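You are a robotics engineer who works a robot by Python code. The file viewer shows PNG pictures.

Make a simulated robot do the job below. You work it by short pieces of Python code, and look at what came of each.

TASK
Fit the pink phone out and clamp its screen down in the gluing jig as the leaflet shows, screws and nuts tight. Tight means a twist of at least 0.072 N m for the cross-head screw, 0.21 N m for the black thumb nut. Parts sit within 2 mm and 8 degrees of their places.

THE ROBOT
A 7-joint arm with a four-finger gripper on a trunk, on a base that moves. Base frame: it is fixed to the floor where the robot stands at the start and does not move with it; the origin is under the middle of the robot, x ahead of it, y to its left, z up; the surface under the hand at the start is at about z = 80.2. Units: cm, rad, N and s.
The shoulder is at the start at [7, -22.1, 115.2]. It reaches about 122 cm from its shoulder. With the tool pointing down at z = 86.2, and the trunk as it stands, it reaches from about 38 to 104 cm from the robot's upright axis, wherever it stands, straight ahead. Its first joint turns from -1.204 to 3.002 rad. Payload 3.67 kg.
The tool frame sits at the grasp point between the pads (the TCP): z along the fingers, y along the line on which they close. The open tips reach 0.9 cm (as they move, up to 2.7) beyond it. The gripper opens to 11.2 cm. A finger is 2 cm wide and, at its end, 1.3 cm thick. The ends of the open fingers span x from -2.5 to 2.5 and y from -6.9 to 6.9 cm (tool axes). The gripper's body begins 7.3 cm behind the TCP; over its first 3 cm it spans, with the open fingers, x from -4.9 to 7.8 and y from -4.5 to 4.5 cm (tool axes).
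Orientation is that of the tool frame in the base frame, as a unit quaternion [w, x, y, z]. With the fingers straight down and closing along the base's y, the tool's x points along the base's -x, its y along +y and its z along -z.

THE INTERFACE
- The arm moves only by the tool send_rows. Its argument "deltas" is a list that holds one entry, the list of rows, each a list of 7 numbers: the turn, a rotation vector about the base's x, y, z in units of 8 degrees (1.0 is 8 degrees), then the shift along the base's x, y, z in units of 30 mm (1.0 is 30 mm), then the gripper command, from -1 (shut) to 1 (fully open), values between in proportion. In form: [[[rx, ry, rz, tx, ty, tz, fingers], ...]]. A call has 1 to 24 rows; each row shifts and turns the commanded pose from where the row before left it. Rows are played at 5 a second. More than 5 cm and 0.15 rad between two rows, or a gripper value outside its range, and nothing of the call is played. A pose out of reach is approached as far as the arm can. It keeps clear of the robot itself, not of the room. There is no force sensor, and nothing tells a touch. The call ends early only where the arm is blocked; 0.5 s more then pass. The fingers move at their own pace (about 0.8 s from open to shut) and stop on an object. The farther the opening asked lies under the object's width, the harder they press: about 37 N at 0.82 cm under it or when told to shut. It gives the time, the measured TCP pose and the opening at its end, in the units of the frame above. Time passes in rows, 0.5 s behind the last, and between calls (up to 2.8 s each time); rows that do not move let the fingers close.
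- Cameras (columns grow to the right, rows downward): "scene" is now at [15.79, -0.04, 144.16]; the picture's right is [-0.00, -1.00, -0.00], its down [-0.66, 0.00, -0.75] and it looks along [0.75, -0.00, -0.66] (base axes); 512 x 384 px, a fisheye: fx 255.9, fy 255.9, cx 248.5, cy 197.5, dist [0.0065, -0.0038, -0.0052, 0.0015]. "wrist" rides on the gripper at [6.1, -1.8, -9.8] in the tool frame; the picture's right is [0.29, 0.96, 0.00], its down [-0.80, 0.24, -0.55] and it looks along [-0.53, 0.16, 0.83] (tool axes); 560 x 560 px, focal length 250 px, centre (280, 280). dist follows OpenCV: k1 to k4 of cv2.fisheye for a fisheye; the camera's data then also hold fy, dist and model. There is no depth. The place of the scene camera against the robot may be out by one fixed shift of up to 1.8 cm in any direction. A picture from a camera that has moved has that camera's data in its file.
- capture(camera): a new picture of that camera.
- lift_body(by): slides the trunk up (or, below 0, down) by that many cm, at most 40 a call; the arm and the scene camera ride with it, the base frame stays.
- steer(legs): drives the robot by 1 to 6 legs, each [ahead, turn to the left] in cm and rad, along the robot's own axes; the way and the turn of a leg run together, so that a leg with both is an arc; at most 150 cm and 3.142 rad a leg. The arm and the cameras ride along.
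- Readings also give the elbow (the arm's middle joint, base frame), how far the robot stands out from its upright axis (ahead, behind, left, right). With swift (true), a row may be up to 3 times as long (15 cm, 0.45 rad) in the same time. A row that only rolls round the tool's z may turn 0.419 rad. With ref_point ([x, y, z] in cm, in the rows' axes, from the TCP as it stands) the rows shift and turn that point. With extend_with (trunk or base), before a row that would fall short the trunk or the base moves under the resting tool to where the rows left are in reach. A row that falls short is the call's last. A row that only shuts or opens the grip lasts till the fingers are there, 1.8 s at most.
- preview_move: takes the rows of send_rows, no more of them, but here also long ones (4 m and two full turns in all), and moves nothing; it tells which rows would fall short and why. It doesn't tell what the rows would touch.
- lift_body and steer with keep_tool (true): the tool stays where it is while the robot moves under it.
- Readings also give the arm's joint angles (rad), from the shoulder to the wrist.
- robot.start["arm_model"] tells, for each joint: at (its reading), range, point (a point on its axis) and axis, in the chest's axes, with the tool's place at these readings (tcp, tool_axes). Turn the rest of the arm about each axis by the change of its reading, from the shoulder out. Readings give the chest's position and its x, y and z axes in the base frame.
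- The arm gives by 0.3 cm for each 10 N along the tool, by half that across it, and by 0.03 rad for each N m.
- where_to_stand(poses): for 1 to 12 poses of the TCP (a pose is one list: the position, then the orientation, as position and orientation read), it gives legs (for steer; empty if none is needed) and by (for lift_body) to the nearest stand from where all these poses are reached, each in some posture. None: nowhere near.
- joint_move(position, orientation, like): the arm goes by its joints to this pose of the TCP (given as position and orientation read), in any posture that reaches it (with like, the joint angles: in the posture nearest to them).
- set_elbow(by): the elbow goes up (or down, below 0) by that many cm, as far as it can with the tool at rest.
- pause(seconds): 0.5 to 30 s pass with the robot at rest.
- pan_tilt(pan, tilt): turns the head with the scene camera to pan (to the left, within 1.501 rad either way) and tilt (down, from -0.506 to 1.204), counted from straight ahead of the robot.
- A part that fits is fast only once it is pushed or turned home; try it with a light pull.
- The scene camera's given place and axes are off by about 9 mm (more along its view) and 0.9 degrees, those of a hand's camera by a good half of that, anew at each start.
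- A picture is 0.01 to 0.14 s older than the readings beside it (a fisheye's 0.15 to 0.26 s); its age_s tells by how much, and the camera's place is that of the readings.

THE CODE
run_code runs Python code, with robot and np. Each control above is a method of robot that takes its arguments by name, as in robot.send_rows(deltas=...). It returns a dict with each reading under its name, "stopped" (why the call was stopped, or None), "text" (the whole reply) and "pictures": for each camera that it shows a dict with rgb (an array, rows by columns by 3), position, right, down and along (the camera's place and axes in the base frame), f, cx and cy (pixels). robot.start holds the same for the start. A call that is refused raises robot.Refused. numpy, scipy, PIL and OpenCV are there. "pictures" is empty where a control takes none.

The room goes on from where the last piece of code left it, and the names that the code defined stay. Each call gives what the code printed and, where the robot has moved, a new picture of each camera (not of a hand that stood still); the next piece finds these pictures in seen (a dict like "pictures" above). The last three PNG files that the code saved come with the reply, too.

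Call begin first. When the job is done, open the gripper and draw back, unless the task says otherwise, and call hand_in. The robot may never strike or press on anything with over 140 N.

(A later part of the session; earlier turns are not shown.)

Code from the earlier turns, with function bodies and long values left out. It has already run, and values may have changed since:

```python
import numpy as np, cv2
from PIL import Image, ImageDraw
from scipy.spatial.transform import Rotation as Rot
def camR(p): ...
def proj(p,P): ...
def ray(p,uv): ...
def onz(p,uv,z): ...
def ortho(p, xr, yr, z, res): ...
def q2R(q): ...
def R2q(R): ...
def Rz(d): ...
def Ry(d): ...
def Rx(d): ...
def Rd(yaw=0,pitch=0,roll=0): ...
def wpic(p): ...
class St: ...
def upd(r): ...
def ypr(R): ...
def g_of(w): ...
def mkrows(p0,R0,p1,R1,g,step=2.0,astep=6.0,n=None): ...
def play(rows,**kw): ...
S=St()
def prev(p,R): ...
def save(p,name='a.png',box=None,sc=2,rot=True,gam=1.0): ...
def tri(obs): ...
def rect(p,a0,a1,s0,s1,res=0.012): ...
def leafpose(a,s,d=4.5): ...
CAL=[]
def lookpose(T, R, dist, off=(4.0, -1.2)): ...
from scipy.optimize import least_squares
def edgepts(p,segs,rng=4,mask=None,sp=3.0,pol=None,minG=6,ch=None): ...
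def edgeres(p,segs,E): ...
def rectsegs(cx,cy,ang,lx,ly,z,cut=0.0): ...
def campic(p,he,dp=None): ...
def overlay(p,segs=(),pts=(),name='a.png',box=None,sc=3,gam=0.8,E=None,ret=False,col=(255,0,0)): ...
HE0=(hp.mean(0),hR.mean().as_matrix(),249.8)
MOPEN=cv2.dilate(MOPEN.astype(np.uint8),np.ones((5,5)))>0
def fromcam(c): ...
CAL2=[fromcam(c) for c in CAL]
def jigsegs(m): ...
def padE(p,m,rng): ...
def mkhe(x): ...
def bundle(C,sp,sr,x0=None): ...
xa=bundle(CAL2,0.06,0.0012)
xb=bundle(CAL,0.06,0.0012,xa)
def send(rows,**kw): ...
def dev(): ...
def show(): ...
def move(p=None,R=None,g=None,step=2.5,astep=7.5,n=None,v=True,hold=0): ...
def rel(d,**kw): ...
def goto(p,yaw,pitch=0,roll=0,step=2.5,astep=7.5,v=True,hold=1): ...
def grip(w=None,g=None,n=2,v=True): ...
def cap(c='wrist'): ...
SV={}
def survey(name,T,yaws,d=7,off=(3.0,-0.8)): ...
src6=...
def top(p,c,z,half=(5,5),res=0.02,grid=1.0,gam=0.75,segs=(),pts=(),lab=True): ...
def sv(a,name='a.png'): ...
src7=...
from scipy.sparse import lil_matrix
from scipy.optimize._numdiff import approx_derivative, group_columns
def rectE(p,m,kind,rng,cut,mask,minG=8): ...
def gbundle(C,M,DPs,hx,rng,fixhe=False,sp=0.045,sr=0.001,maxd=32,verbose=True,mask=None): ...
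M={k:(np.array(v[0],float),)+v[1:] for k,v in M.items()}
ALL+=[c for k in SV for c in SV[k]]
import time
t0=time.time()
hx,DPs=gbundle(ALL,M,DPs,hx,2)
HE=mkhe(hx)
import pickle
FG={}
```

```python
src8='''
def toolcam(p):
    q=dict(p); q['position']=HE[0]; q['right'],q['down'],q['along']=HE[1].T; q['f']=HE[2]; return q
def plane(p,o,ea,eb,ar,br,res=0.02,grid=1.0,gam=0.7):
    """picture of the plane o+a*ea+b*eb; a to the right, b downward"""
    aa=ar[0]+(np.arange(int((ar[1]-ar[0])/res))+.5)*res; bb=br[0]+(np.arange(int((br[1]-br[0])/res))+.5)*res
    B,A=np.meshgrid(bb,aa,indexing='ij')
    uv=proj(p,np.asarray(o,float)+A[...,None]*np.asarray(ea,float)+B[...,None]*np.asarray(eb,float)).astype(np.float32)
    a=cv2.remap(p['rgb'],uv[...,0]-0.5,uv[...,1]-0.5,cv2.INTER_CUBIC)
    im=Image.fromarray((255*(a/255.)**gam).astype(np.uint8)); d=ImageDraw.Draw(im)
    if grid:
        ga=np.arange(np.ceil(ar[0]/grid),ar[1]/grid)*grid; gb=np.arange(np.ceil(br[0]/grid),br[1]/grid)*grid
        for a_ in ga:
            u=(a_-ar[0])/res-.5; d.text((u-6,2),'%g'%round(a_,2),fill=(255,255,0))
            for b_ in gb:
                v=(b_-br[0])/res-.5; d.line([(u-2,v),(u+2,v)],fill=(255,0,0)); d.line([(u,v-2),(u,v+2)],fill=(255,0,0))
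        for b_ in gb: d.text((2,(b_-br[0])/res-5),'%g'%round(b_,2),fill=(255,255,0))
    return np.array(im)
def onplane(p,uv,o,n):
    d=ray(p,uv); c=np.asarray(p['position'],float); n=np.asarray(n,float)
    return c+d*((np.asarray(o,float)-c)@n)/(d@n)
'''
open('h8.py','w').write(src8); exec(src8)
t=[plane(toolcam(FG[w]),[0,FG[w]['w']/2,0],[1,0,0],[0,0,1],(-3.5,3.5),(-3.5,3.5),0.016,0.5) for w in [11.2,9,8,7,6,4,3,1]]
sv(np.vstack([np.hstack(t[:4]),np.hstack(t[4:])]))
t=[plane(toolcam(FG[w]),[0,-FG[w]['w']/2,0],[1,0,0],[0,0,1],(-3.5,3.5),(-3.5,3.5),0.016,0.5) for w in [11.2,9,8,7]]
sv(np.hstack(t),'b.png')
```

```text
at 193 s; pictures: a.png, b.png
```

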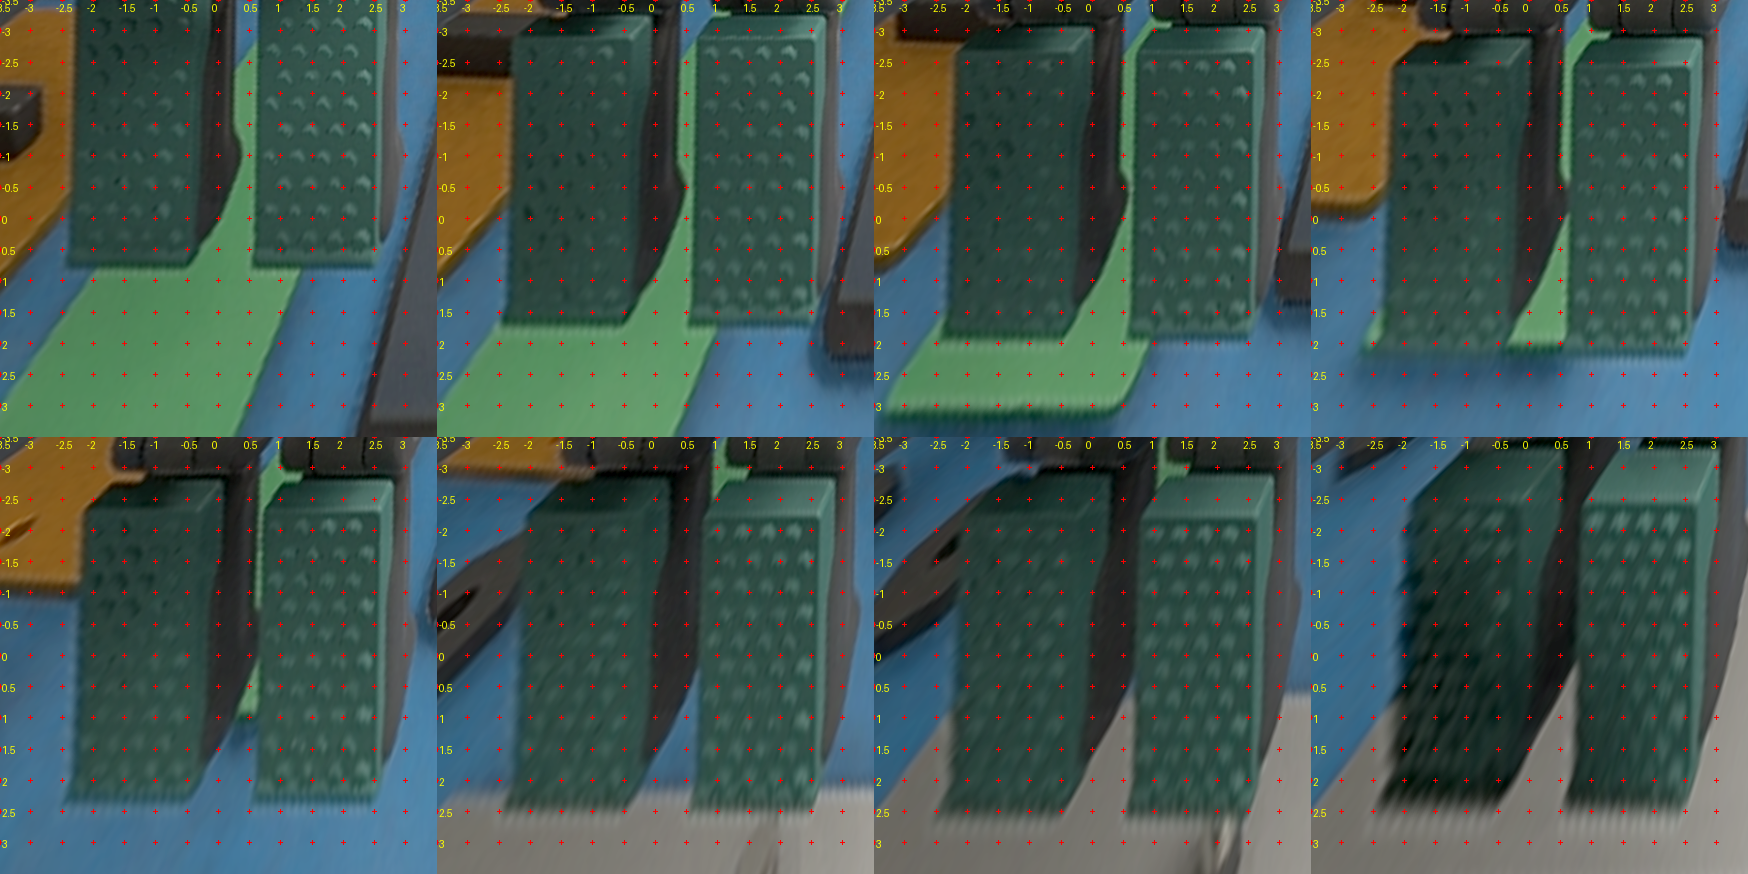

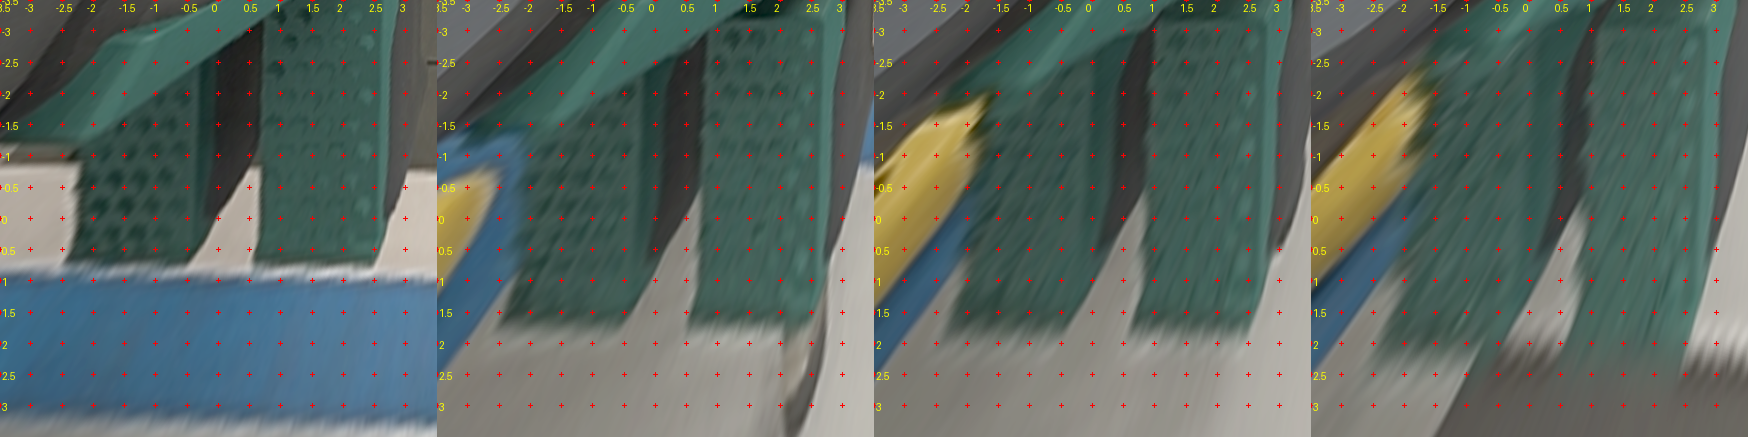

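```python
src9='''
def ext(w): return float(np.interp(w,[0,1,2,3,4,5,6,7,8,9,10,11.2],[2.6,2.65,2.69,2.69,2.65,2.57,2.45,2.28,2.07,1.8,1.45,0.9]))
def gmask(p,extra=()):
    w=p['w']; tc=toolcam(p); m=np.zeros((560,560),np.uint8); e=ext(w)
    for s in (1,-1):
        for pts in ([[x,s*y,z] for x in (-2.7,2.9) for y,z in ((w/2-.15,e+.15),(w/2+1.5,e+.15),(w/2+2.4,e-5),(w/2-.1,e-5))],
                    [[x,s*y,z] for x in (-2.7,2.9) for y,z in ((w/2+2.4,e-4.5),(w/2+2.6,e-6.5),(w/2-.1,e-5),(1.5,-7),(4.6,-7))]):
            uv=np.clip(proj(tc,np.array(pts)),-3000,3000).astype(np.int32); cv2.fillConvexPoly(m,cv2.convexHull(uv),1)
    for pts in extra:
        uv=np.clip(proj(p,np.array(pts)),-3000,3000).astype(np.int32); cv2.fillConvexPoly(m,cv2.convexHull(uv),1)
    m[358:]=1; cv2.circle(m,(160,375),62,1,-1)
    return cv2.dilate(m,np.ones((7,7)))>0
STATIC=['jig','jigpad','mat','stopA','stopB','shield','phone','blab','yellow','screen','green','plate']
def locate(p,names=None,extra=(),v=True,rngs=(4,2),sp=0.06):
    """refine the picture's pose on the known edges; sets p's camera and p['tp'], p['tR']"""
    names=STATIC if names is None else names
    mask=gmask(p,extra); b=dict(p); b['tp']=p['mp']; b['tR']=p['mR']; x=np.zeros(6)
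    for rng in rngs:
        q=campic(b,HE,x); obs=[]
        for k in names:
            m,kind,cut=M[k]
            if k!='mat' and np.linalg.norm(q['position']-[m[0],m[1],m[5]])>32: continue
            E=rectE(q,m,kind,rng,cut,mask)
            if len(E)>3: obs.append((rectsegs(*m),E))
        def f(x):
            q=campic(b,HE,x); r=np.concatenate([edgeres(q,s,E) for s,E in obs]+[np.zeros(0)])/0.5
            return np.r_[r/(1+r**2)**.5,2*x[:3]/sp,2*x[3:]/0.001]
        r=least_squares(f,x,x_scale=[.1,.1,.1,.002,.002,.002]); x=r.x
    p.update(campic(b,HE,x)); sd=np.sqrt(np.diag(np.linalg.inv(r.jac.T@r.jac)))[:3]
    if v: print('loc',p['id'],'tp',p['tp'].round(3),'-cmd',(p['tp']-p['cp']).round(3),Rot.from_matrix(p['tR']@p['cR'].T).as_rotvec(degrees=True).round(2),'-read',x[:3].round(2),'n',len(r.fun)-6,'med',np.median(np.abs(r.fun)).round(2),'sd',sd.round(3))
    return p
def look(**kw): return locate(cap(),**kw)
JA=-0.622; JO=np.array([31.736,-86.665,0])
def J(x,y,z): return JO+Rz(JA)@np.array([x,y,z],float)
def toJ(P): return Rz(-JA)@(np.asarray(P,float)-JO)
'''
open('h9.py','w').write(src9); exec(src9)
grip(11.2)
JV=[]
for T,yaw,d in [(J(0,-9,81.5),-90,4.5),(J(0,9,81.5),-90,4.5),(J(0,9,81.5),0,4.5),(J(0,-9,81.5),0,4.5)]:
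    R=Rd(yaw); pp=lookpose(T,R,d+0.5,(-3.5,0) if yaw==-90 else (-2,0))
    goto(pp+[0,0,2],yaw,v=False,hold=0); goto(pp,yaw,hold=2,v=False); JV.append(look())
save(np.vstack([np.hstack([c['rgb'][100:380,100:460] for c in JV[i:i+2]]) for i in (0,2)]),sc=2.4,rot=True)
```

```text
t 194.8 cmd [ 33.  -86.5  94. ] [-90.  -0.   0.] dev [ 0.    0.21 -0.04] [-0.05 -0.25 -0.23] w 11.21 q [ 2.26  0.89  0.75  2.26  1.76  1.13 -0.4 ]
loc 38 tp [ 31.781 -92.116  86.411] -cmd [ 0.142  0.048 -0.089] [ 0.04 -0.15 -0.27] -read [ 0.03 -0.    0.03] n 416 med 0.11 sd [0.004 0.006 0.005]
loc 39 tp [ 31.681 -74.038  86.534] -cmd [-0.153  0.128  0.034] [-0.01 -0.17 -0.3 ] -read [ 0.02 -0.   -0.07] n 277 med 0.13 sd [0.005 0.004 0.005]
loc 40 tp [ 29.92  -77.652  86.408] -cmd [ 0.087  0.014 -0.092] [ 0.09 -0.16 -0.13] -read [ 0.03  0.03 -0.11] n 288 med 0.1 sd [0.004 0.005 0.006]
loc 41 tp [ 29.592 -95.562  86.325] -cmd [-0.047  0.102 -0.175] [ 0.11 -0.16 -0.12] -read [-0.02  0.03 -0.02] n 244 med 0.09 sd [0.004 0.019 0.009]
at 207 s; pictures: scene, wrist, a.png
```

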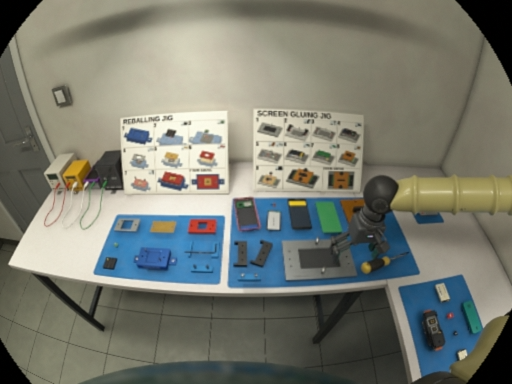

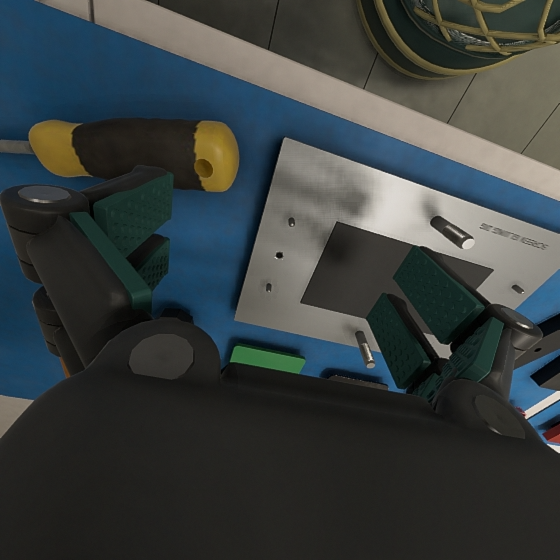

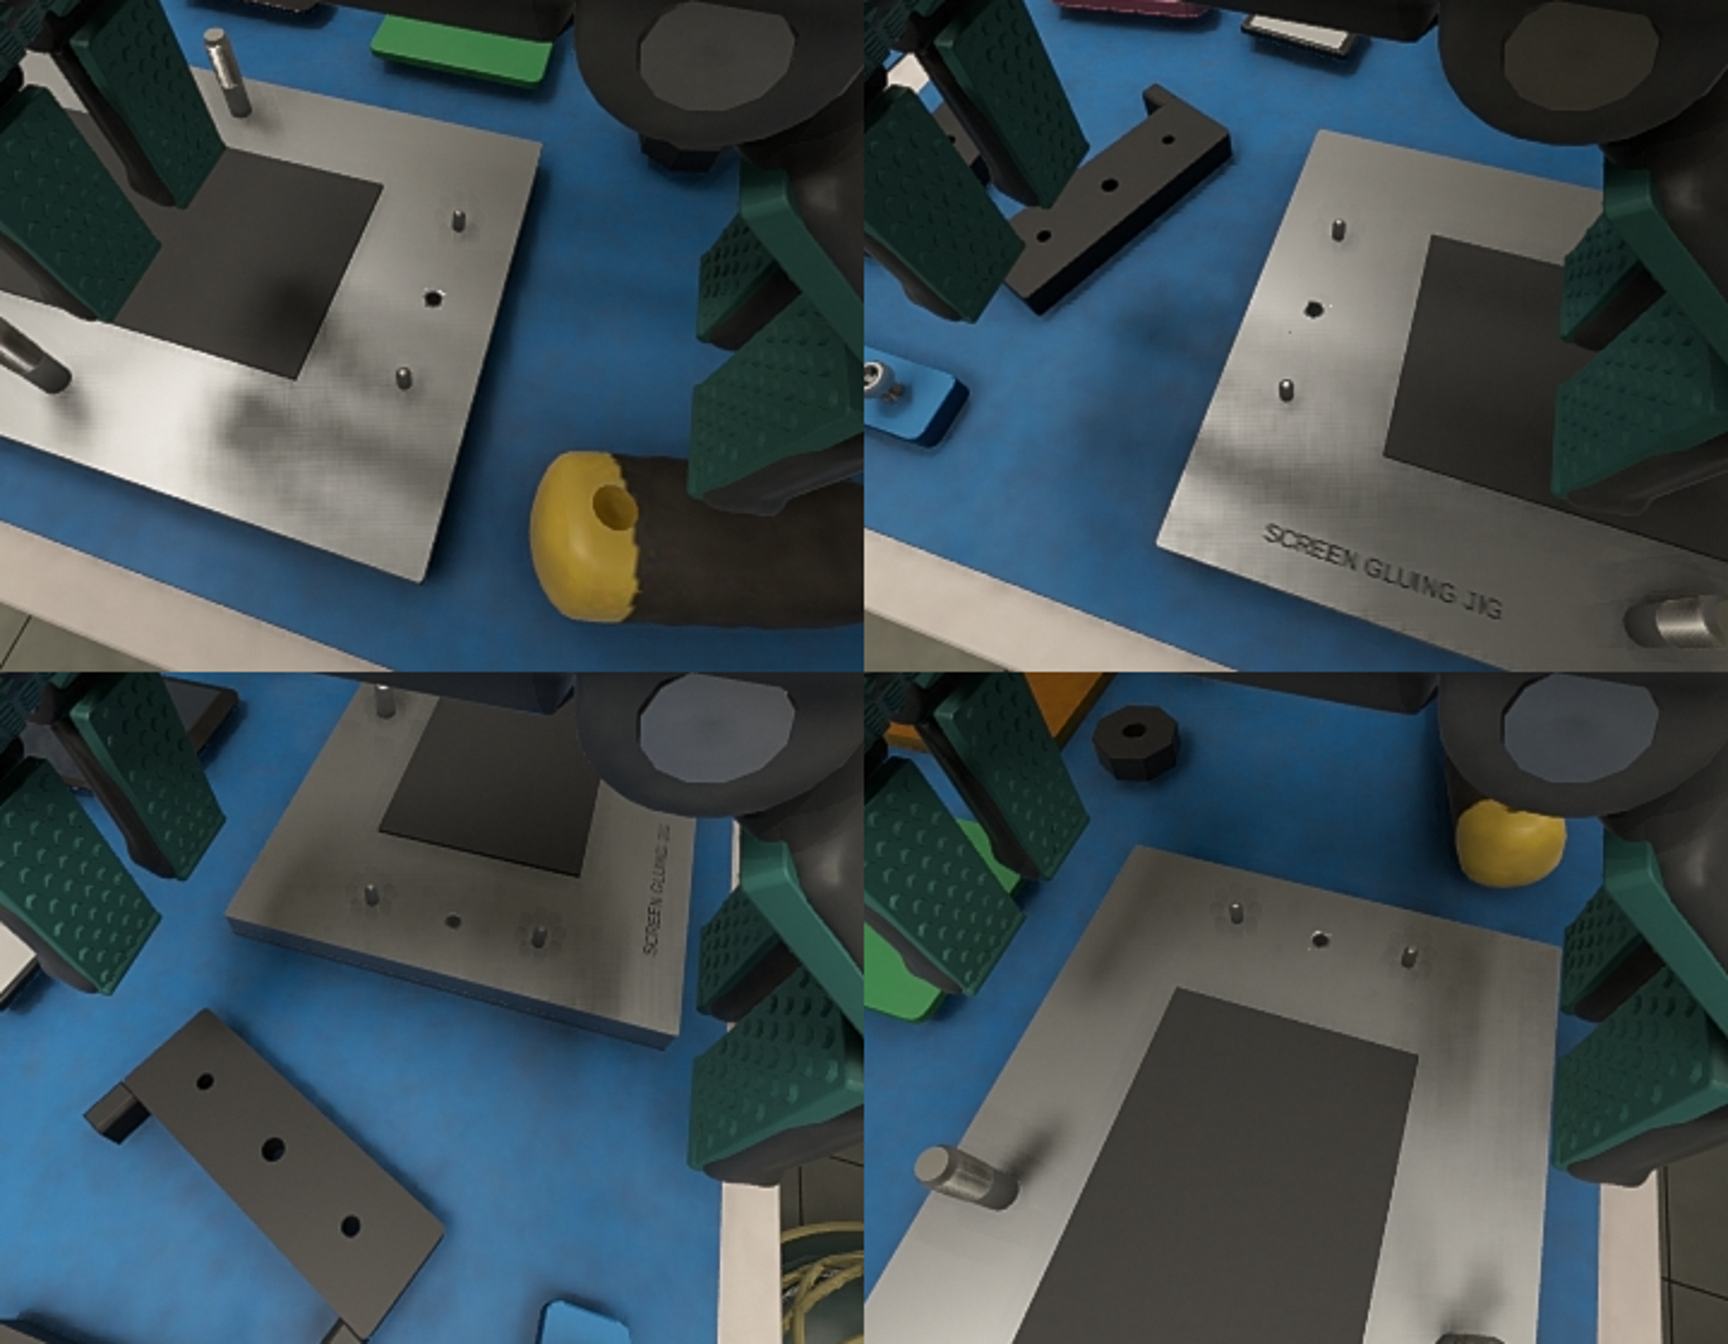

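```python
EX=Rz(JA)[:,0]; EY=Rz(JA)[:,1]; EZ=np.array([0,0,1.])
def jtop(p,z,xr,yr,res=0.01,grid=0.5,gam=0.7): return plane(p,J(0,0,z),EX,EY,xr,yr,res,grid,gam)
sv(np.vstack([jtop(JV[0],81.414,(-3.5,3.5),(-10,-8),0.005),jtop(JV[3],81.414,(-3.5,3.5),(-10,-8),0.005),jtop(JV[2],81.414,(-3.5,3.5),(8,10),0.005)]),'a.png')
# side views of pins and studs
sv(np.hstack([plane(JV[0],J(0,-9,81.414),EX,-EZ,(1.7,3.7),(-1.5,.5),0.005,0.25),plane(JV[3],J(-2.6,0,81.414),EY,-EZ,(-10,-8),(-1.5,.5),0.005,0.25),plane(JV[1],J(5.2,0,81.414),EY,-EZ,(-1,1),(-3.5,.5),0.01,0.5),plane(JV[3],J(5.2,0,81.414),EY,-EZ,(-1,1),(-3.5,.5),0.01,0.5),plane(JV[1],J(0,0,81.414),EX,-EZ,(4.2,6.2),(-3.5,.5),0.01,0.5)]),'b.png')
def ltop(p,m,z,xr,yr,res=0.01,grid=0.5,gam=0.7): return plane(p,[m[0],m[1],z],Rz(m[2])[:,0],Rz(m[2])[:,1],xr,yr,res,grid,gam)
sv(np.vstack([ltop(JV[1],M['stopB'][0],81.39,(-5,5),(-2,3),0.008),ltop(SV['stops'][1],M['stopA'][0],81.39,(-5,5),(-2,3),0.008)]),'c.png')
```

```text
at 207 s; pictures: a.png, b.png, c.png
```

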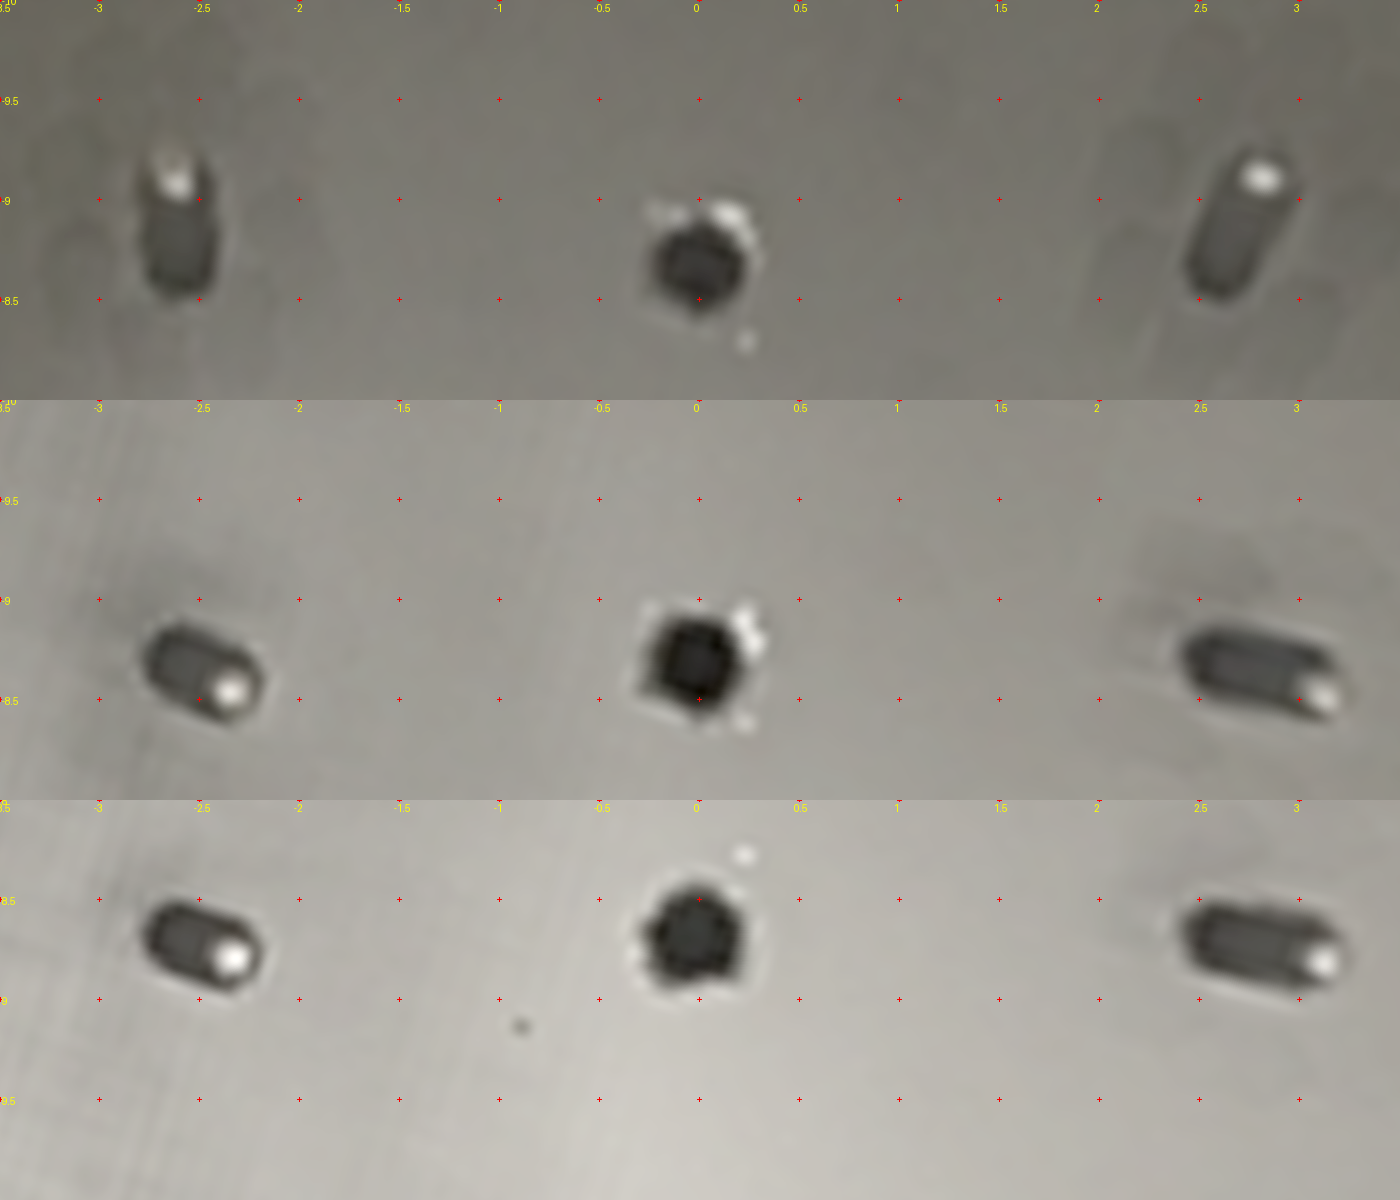

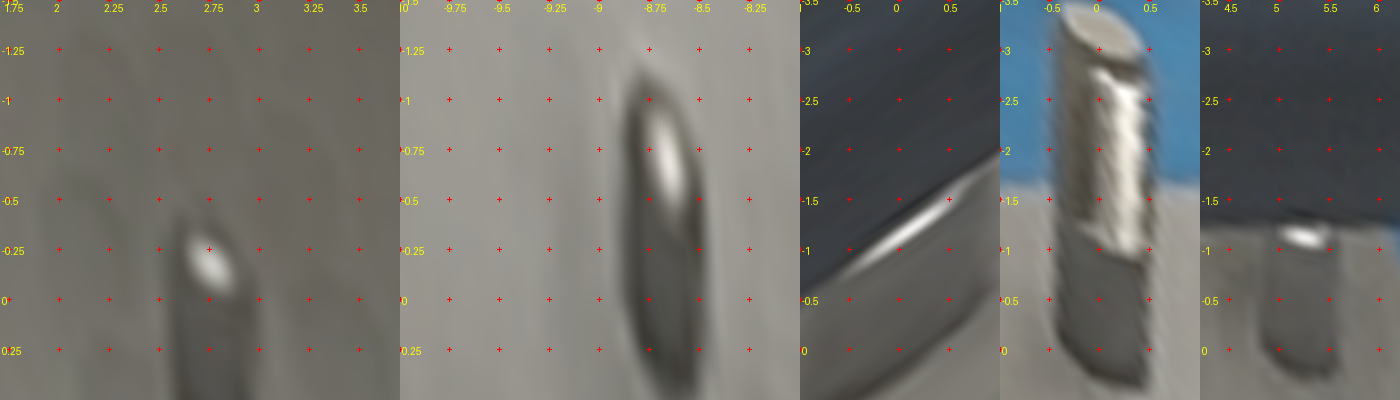

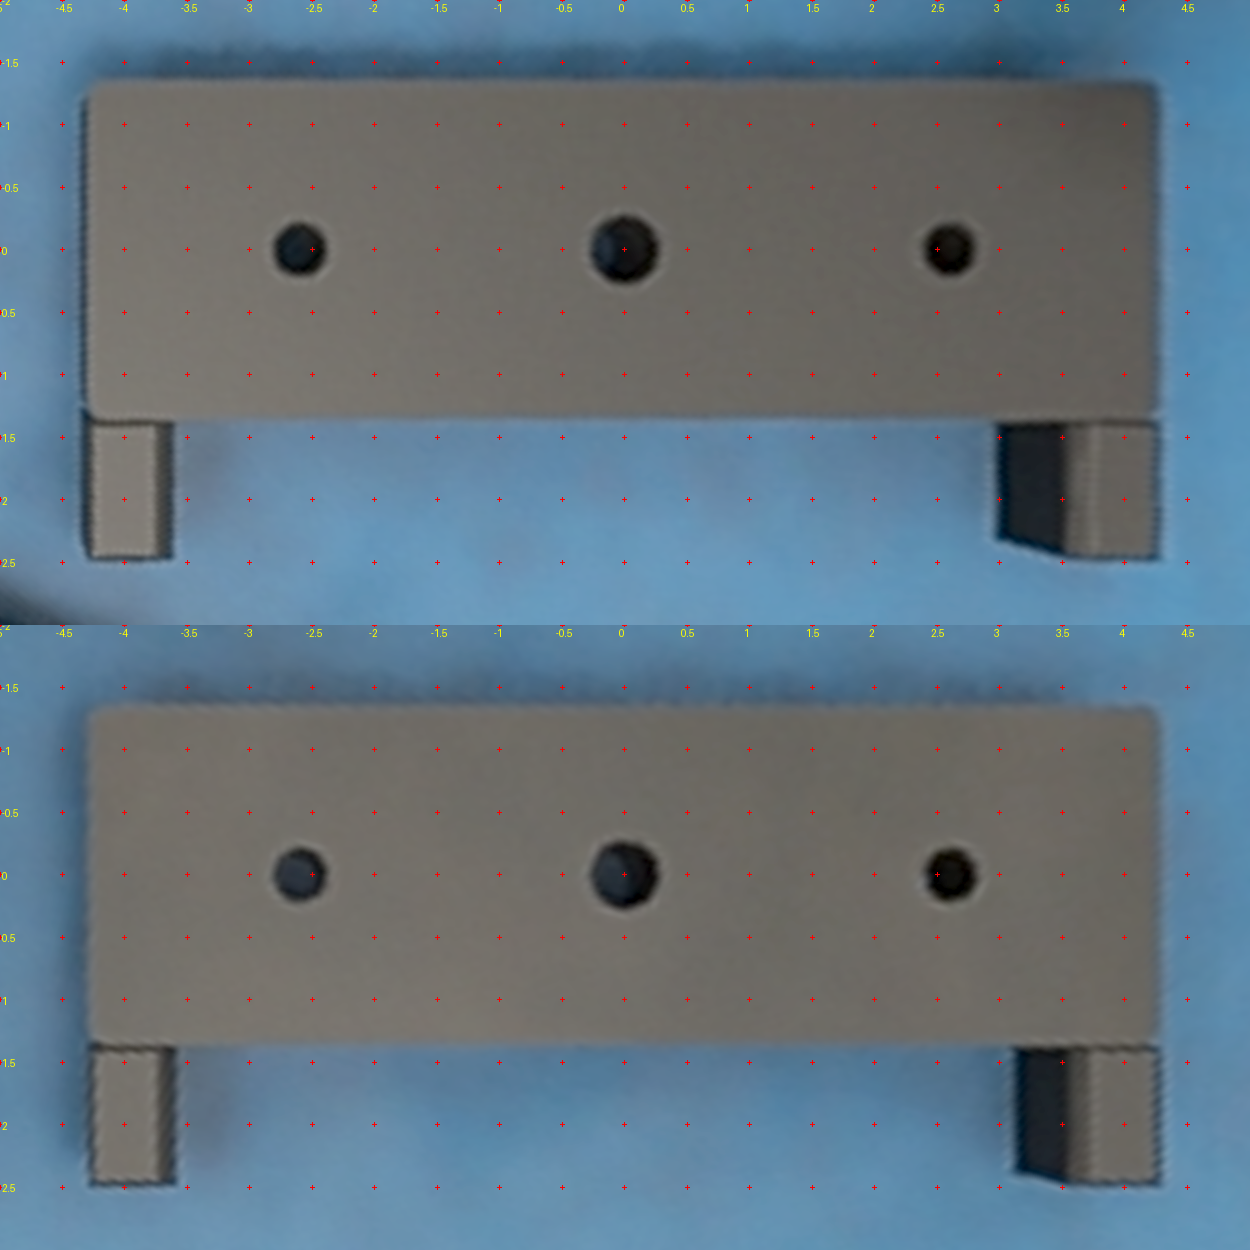

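```python
src10='''
def servo(p,R,tol=0.02,atol=0.12,it=6,v=True,gain=1.0,axes=(1,1,1),**kw):
    p=np.asarray(p,float)
    for i in range(it+1):
        c=look(v=False,**kw); e=(p-c['tp'])*np.array(axes); a=Rot.from_matrix(R@c['tR'].T).as_rotvec(degrees=True)
        if v: print(' servo',i,'err',e.round(3),a.round(2),'true-cmd',(c['tp']-S.cp).round(2))
        if (np.abs(e).max()<tol and np.abs(a).max()<atol) or i==it: return c
        if np.abs(e).max()>0.8: raise RuntimeError('servo far off')
        move(S.cp+gain*e,Rot.from_rotvec(gain*a,degrees=True).as_matrix()@S.cR,v=False,n=1,hold=1)
'''
open('h10.py','w').write(src10); exec(src10)
m=M['stopB'][0]
goto([m[0],m[1],90],m[2]); grip(3.8)
goto([m[0],m[1],85.5],m[2])
c=servo([m[0],m[1],85.5],Rd(m[2]))
save(c,box=(100,100,460,400),sc=3)
```

```text
t 210.0 cmd [ 34.29 -70.41  90.  ] [-23.4  -0.    0. ] dev [-0.12 -0.01 -0.23] [-0.09  0.08 -0.08] w 11.21 q [ 2.08  0.56  0.92  2.17  1.76  1.05 -1.31]
t 211.2 cmd [ 34.29 -70.41  90.  ] [-23.4  -0.    0. ] dev [ 0.01 -0.   -0.26] [ 0.    0.   -0.08] w 3.79 q [ 2.08  0.56  0.92  2.17  1.76  1.05 -1.31]
t 212.3 cmd [ 34.29 -70.41  85.5 ] [-23.4  -0.    0. ] dev [ 0.03  0.07 -0.13] [ 0.08  0.09 -0.08] w 3.79 q [ 2.02  0.54  0.88  2.16  1.68  1.   -1.27]
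 servo 0 err [ 0.059 -0.065  0.146] [-0.04 -0.13  0.12] true-cmd [-0.06  0.07 -0.15]
 servo 1 err [ 0.017 -0.015 -0.116] [-0.04 -0.15  0.1 ] true-cmd [-0.08  0.08 -0.03]
 servo 2 err [-0.024  0.027  0.016] [-0.04  0.37  0.14] true-cmd [-0.05  0.05 -0.05]
 servo 3 err [-0.006 -0.034 -0.016] [-0.05 -0.2  -0.37] true-cmd [-0.05  0.09 -0.03]
 servo 4 err [-0.022 -0.032  0.006] [-0.07 -0.18  0.09] true-cmd [-0.02  0.12 -0.04]
 servo 5 err [ 0.033  0.031 -0.039] [0.37 0.28 0.09] true-cmd [-0.06  0.09  0.  ]
 servo 6 err [ 0.015 -0.079 -0.017] [-0.11 -0.18  0.15] true-cmd [-0.07  0.17  0.02]
at 216 s; pictures: scene, wrist, a.png
```

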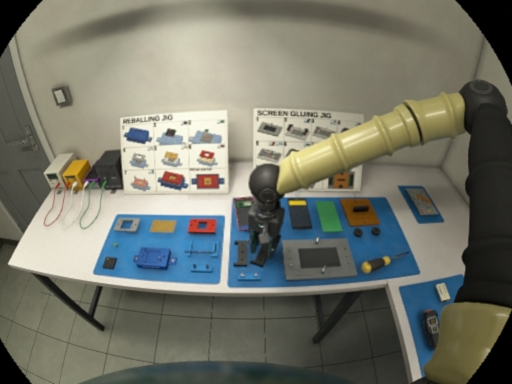

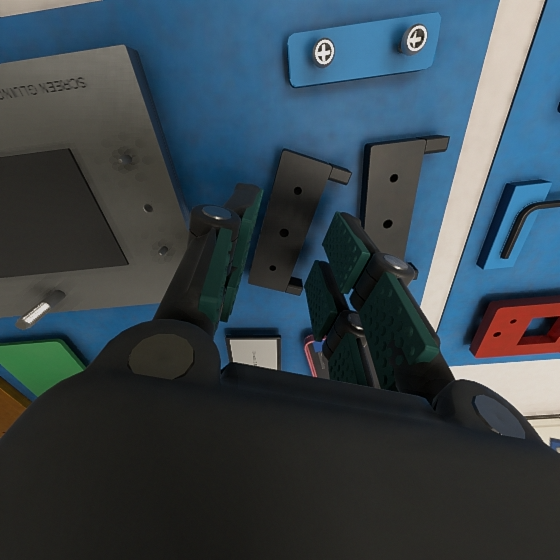

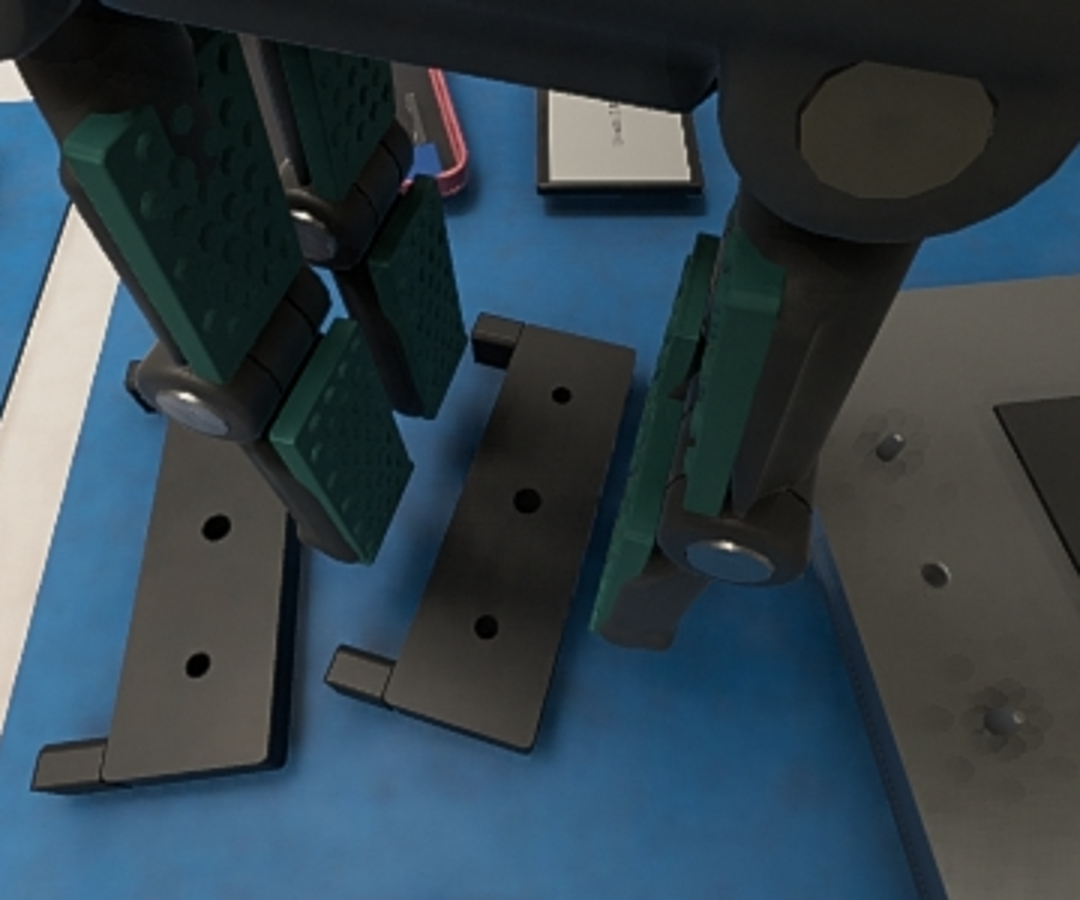

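```python
c0=look(v=False); p0=S.cp.copy()
for ax in range(3):
    for s in [1]*4+[-1]*6+[1]*2:
        d=np.zeros(3); d[ax]=0.03*s
        rel(d,v=False,n=1,hold=1); c=look(v=False)
        print(ax,(S.cp-p0).round(2),(c['tp']-c0['tp']).round(3),Rot.from_matrix(c['tR']@c0['tR'].T).as_rotvec(degrees=True).round(2))
```

```text
0 [0.03 0.   0.  ] [ 0.023 -0.068 -0.029] [ 0.03  0.02 -0.  ]
0 [0.06 0.   0.  ] [ 0.023 -0.07  -0.03 ] [0.03 0.02 0.  ]
0 [0.09 0.   0.  ] [ 0.023 -0.067 -0.027] [0.02 0.02 0.01]
0 [0.12 0.   0.  ] [ 0.136 -0.097 -0.045] [0.05 0.01 0.01]
0 [0.09 0.   0.  ] [ 0.133 -0.104 -0.048] [0.05 0.   0.01]
0 [0.06 0.   0.  ] [ 0.133 -0.103 -0.045] [ 0.05 -0.    0.01]
0 [0.03 0.   0.  ] [ 0.044 -0.132 -0.065] [0.04 0.   0.02]
0 [0. 0. 0.] [-0.033 -0.051 -0.087] [0.02 0.03 0.03]
0 [-0.03  0.    0.  ] [-0.036 -0.056 -0.09 ] [0.03 0.03 0.03]
0 [-0.06  0.    0.  ] [-0.037 -0.057 -0.091] [0.03 0.03 0.03]
0 [-0.03  0.    0.  ] [-0.035 -0.056 -0.089] [0.03 0.03 0.03]
0 [0. 0. 0.] [-0.036 -0.056 -0.09 ] [0.02 0.03 0.03]
1 [0.   0.03 0.  ] [-0.036 -0.057 -0.089] [0.03 0.03 0.03]
1 [0.   0.06 0.  ] [-0.026  0.012 -0.006] [0.06 0.01 0.02]
1 [0.   0.09 0.  ] [-0.024  0.008 -0.009] [0.06 0.01 0.02]
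1 [0.   0.12 0.  ] [ 0.     0.085 -0.144] [0.05 0.05 0.04]
1 [0.   0.09 0.  ] [-0.001  0.049 -0.052] [ 0.04 -0.    0.02]
1 [0.   0.06 0.  ] [ 0.018 -0.085 -0.083] [0.05 0.04 0.03]
1 [0.   0.03 0.  ] [ 0.021 -0.075 -0.082] [0.03 0.04 0.03]
1 [0. 0. 0.] [ 0.018 -0.071 -0.083] [0.03 0.04 0.04]
1 [ 0.   -0.03  0.  ] [ 0.018 -0.072 -0.084] [0.03 0.04 0.03]
1 [ 0.   -0.06  0.  ] [ 0.018 -0.073 -0.084] [0.03 0.04 0.03]
1 [ 0.   -0.03  0.  ] [ 0.019 -0.073 -0.084] [0.03 0.04 0.03]
1 [0. 0. 0.] [ 0.035 -0.103 -0.099] [0.03 0.04 0.03]
2 [0.   0.   0.03] [ 0.046 -0.147 -0.012] [0.05 0.01 0.02]
2 [0.   0.   0.06] [ 0.051 -0.144 -0.014] [0.05 0.01 0.02]
2 [0.   0.   0.09] [ 0.05  -0.143 -0.013] [0.05 0.01 0.02]
2 [0.   0.   0.12] [ 0.05  -0.143 -0.013] [0.05 0.01 0.02]
2 [0.   0.   0.09] [ 0.05  -0.143 -0.013] [0.05 0.01 0.02]
2 [0.   0.   0.06] [ 0.05  -0.143 -0.013] [0.05 0.01 0.02]
2 [0.   0.   0.03] [ 0.05  -0.143 -0.014] [0.05 0.01 0.02]
2 [0. 0. 0.] [ 0.049 -0.144 -0.013] [0.05 0.01 0.02]
2 [ 0.    0.   -0.03] [-0.032 -0.17  -0.044] [0.05 0.03 0.  ]
2 [ 0.    0.   -0.06] [-0.02  -0.197 -0.166] [0.04 0.05 0.02]
2 [ 0.    0.   -0.03] [ 0.004 -0.123 -0.097] [0.04 0.02 0.02]
2 [0. 0. 0.] [ 0.003 -0.126 -0.096] [0.04 0.02 0.02]
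at 234 s; pictures: scene, wrist
```

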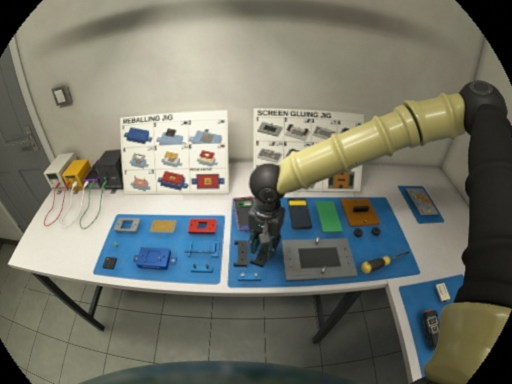

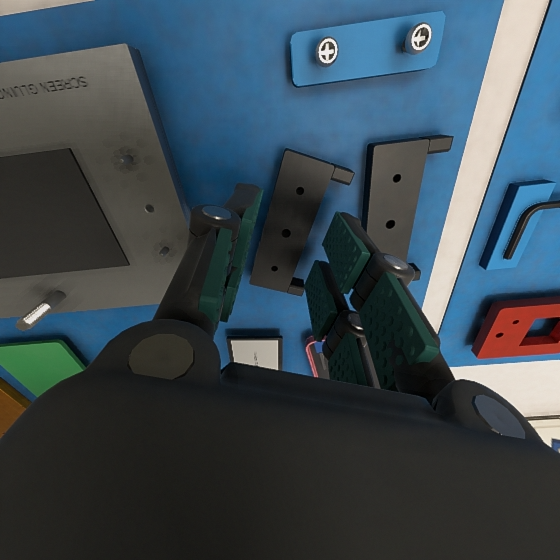

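```python
src10='''
def servo(p,R,tol=0.05,atol=0.45,it=5,v=True,gain=0.9,axes=(1,1,1),**kw):
    p=np.asarray(p,float)
    for i in range(it+1):
        c=look(v=False,**kw); e=(p-c['tp'])*np.array(axes); a=Rot.from_matrix(R@c['tR'].T).as_rotvec(degrees=True)
        if v: print(' servo',i,'err',e.round(3),a.round(2),'true-cmd',(c['tp']-S.cp).round(2))
        if (np.abs(e).max()<tol and np.abs(a).max()<atol) or i==it: return c
        if np.abs(e).max()>0.8: raise RuntimeError('servo far off')
        R1=Rot.from_rotvec(a*0.8,degrees=True).as_matrix()@S.cR if np.abs(a).max()>=atol else S.cR
        p1=S.cp+gain*e
        if np.linalg.norm(e)<0.13: send(mkrows(S.cp,S.cR,p1+[0,0,0.15],R1,S.g,n=1))
        move(p1,R1,v=False,n=1,hold=1)
'''
open('h10.py','w').write(src10); exec(src10)
m=M['stopB'][0]
move([m[0]+.05,m[1]-.06,83.35],Rd(m[2]),step=0.8,hold=1)
c=servo([m[0],m[1],83.25],Rd(m[2]),tol=0.07)
grip(2.3,n=3)
STATIC.remove('stopB')
c=look(); cB0=c
overlay(c,rectsegs(*m),box=(150,80,420,340),sc=4)
```

```text
t 234.9 cmd [ 34.34 -70.47  83.35] [-23.4  -0.    0. ] dev [-0.07  0.05 -0.11] [ 0.07  0.25 -0.22] w 3.79 q [ 2.    0.52  0.86  2.15  1.65  0.98 -1.26]
 servo 0 err [0.013 0.023 0.008] [-0.14 -0.23  0.16] true-cmd [-0.06  0.04 -0.11]
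t 235.9 cmd [ 34.34 -70.47  83.35] [-23.4  -0.    0. ] dev [ 0.02 -0.05  0.08] [ 0.07  0.25 -0.08] w 2.72 q [ 2.    0.52  0.87  2.15  1.65  0.98 -1.26]
loc 87 tp [ 34.288 -70.387  83.348] -cmd [-0.051  0.085 -0.002] [ 0.14  0.27 -0.12] -read [-0.07  0.03 -0.08] n 198 med 0.08 sd [0.004 0.009 0.009]
at 236 s; pictures: scene, wrist, a.png
```

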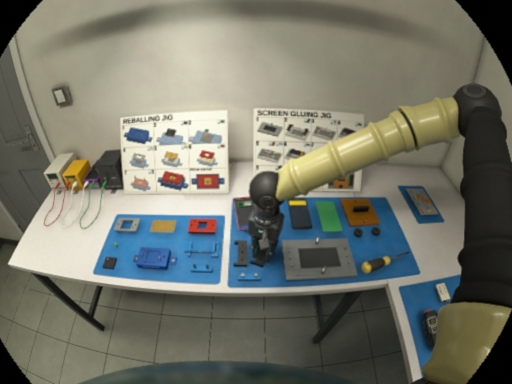

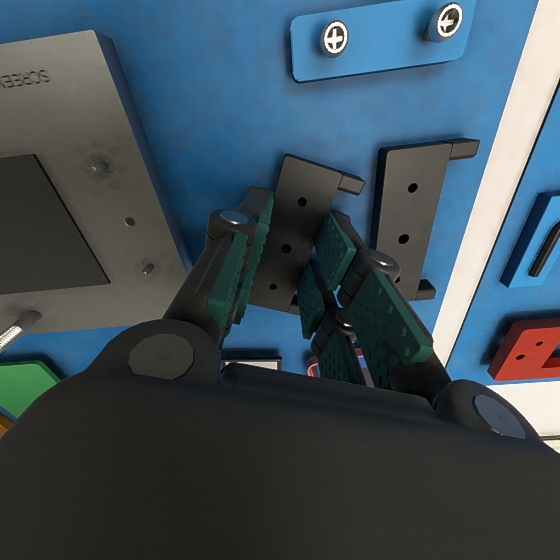

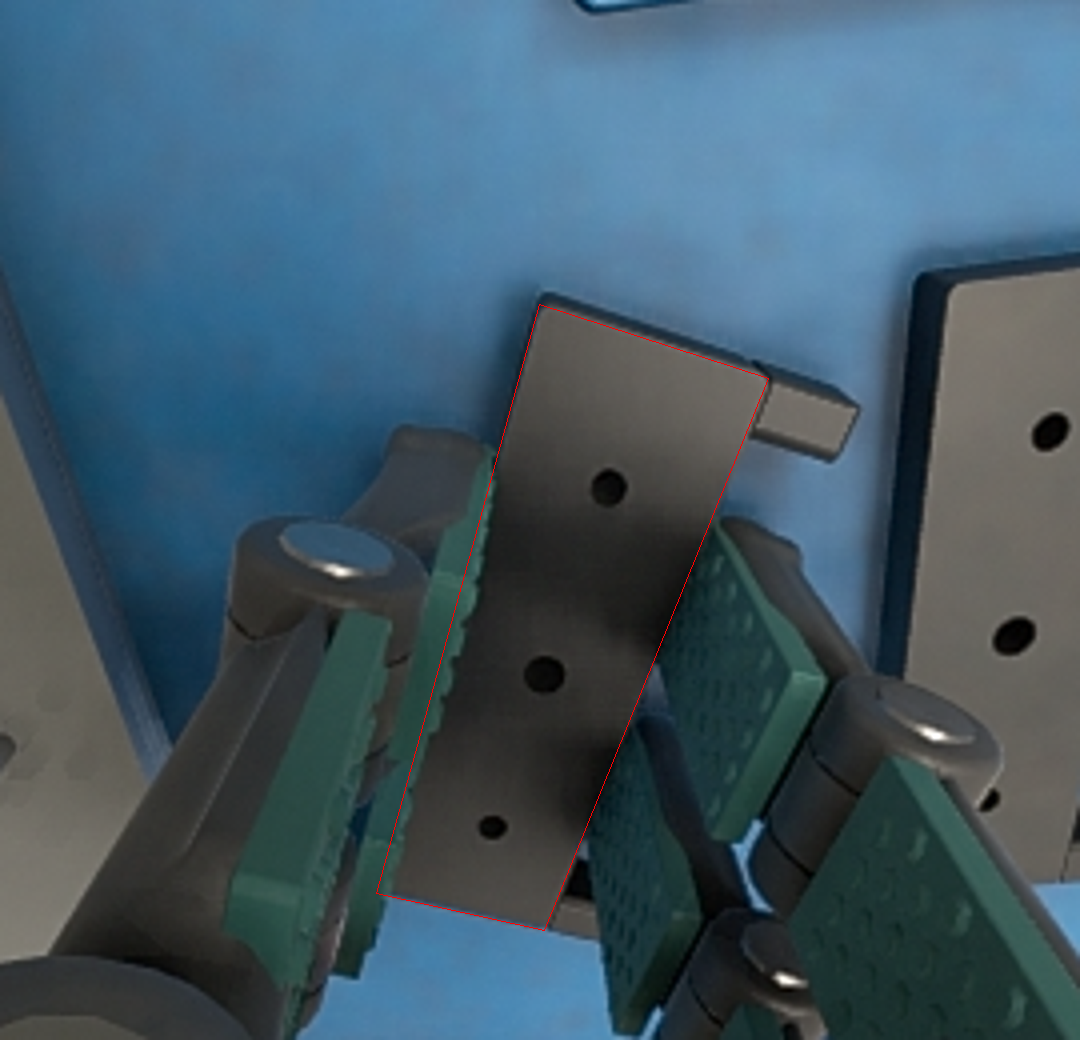

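```python
src11='''
def attach(c,P,R): return (c['tR'].T@(np.asarray(P,float)-c['tp']),c['tR'].T@R)
def objW(c,H): return c['tp']+c['tR']@H[0],c['tR']@H[1]
def toolfor(H,P,R):
    tR=R@H[1].T; return np.asarray(P,float)-tR@H[0],tR
def boxpts(P,R,xr,yr,zr): return [P+R@np.array([x,y,z]) for x in xr for y in yr for z in zr]
def circ(P,r,R=np.eye(3),n=16):
    a=np.linspace(0,2*np.pi,n+1); q=np.asarray(P,float)+np.c_[r*np.cos(a),r*np.sin(a),0*a]@R.T
    return np.stack([q[:-1],q[1:]],1)
def blob(p,P,r,R=np.eye(3),dark=True):
    """centre (in the plane's axes) of a dark disc near P"""
    h=r*1.9; a=plane(p,P,R[:,0],R[:,1],(-h,h),(-h,h),h/40,0,1.0).astype(float).mean(-1)
    if not dark: a=255-a
    bg=np.median(np.r_[a[0],a[-1],a[:,0],a[:,-1]]); lo=np.percentile(a,6); mk=(a<(bg+lo)/2+0.1*(bg-lo)).astype(np.uint8)
    n,lab,st,ce=cv2.connectedComponentsWithStats(mk); k=1+np.argmax(st[1:,4]); 
    return (ce[k]+.5)*h/40-h,np.sqrt(st[k,4]/np.pi)*h/40
def stopcheck(c,H):
    P,R=objW(c,H); return np.array([np.r_[blob(c,P+R@[x,0,0],r,R)[0]] for x,r in ((-2.6,.21),(0,.27),(2.6,.21))]).round(3).tolist()
'''
open('h11.py','w').write(src11); exec(src11)
H=attach(c,[m[0],m[1],m[5]],Rz(m[2])); print(H[0],stopcheck(c,H))
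rel([0,0,4.5],step=1.5)
def held_ex(H,xr,yr,zr): 
    P,R=objW(dict(tp=S.p,tR=S.R),H); return [boxpts(P,R,xr,yr,zr)]
tp,tR=toolfor(H,J(0,-8.68,82.614+1.2),Rz(JA))
goto([tp[0],tp[1],89.0],JA)
move(tp+[0.03,-0.05,0.1],tR,step=1.5,hold=1)
SB=((-4.5,4.5),(-1.6,2.7),(-1.3,.1))
c=servo(tp,tR,extra=held_ex(H,*SB),tol=0.06)
print(stopcheck(c,H))
P,R=objW(c,H); print(toJ(P))
overlay(c,rectsegs(*P[:2],JA,8.59,2.72,P[2]),[J(x,-8.68,81.414+h) for x in (-2.6,0,2.6) for h in (0,.75)],box=(150,80,420,340),sc=4)
```

```text
[-0.02146688 -0.02329091  1.95655724] [[-0.01, 0.024], [-0.017, 0.02], [-0.02, 0.024]]
t 237.0 cmd [ 34.34 -70.47  87.85] [-23.4  -0.    0. ] dev [ 0.06 -0.09 -0.13] [ 0.15  0.17 -0.08] w 2.72 q [ 2.06  0.55  0.9   2.17  1.73  1.02 -1.3 ]
t 240.1 cmd [ 31.63 -95.32  89.  ] [-0.6 -0.   0. ] dev [-0.04 -0.02 -0.15] [-0.   -0.   -0.08] w 2.72 q [ 2.25  1.1   0.68  2.27  1.63  1.18 -2.1 ]
t 241.4 cmd [ 31.66 -95.37  85.87] [-0.7 -0.3  0. ] dev [ 0.07 -0.02 -0.01] [ 0.14 -0.26 -0.31] w 2.72 q [ 2.19  1.09  0.67  2.26  1.57  1.14 -2.08]
 servo 0 err [ 0.094  0.034 -0.017] [0.01 0.21 0.29] true-cmd [-0.12  0.02 -0.08]
 servo 1 err [ 0.01  -0.018  0.037] [0.01 0.28 0.29] true-cmd [-0.12  0.04 -0.12]
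[[0.131, 0.168], [0.212, 0.001], [-0.018, 0.021]]
[-7.89567117e-04 -8.66242294e+00  8.37766583e+01]
at 243 s; pictures: scene, wrist, a.png
```

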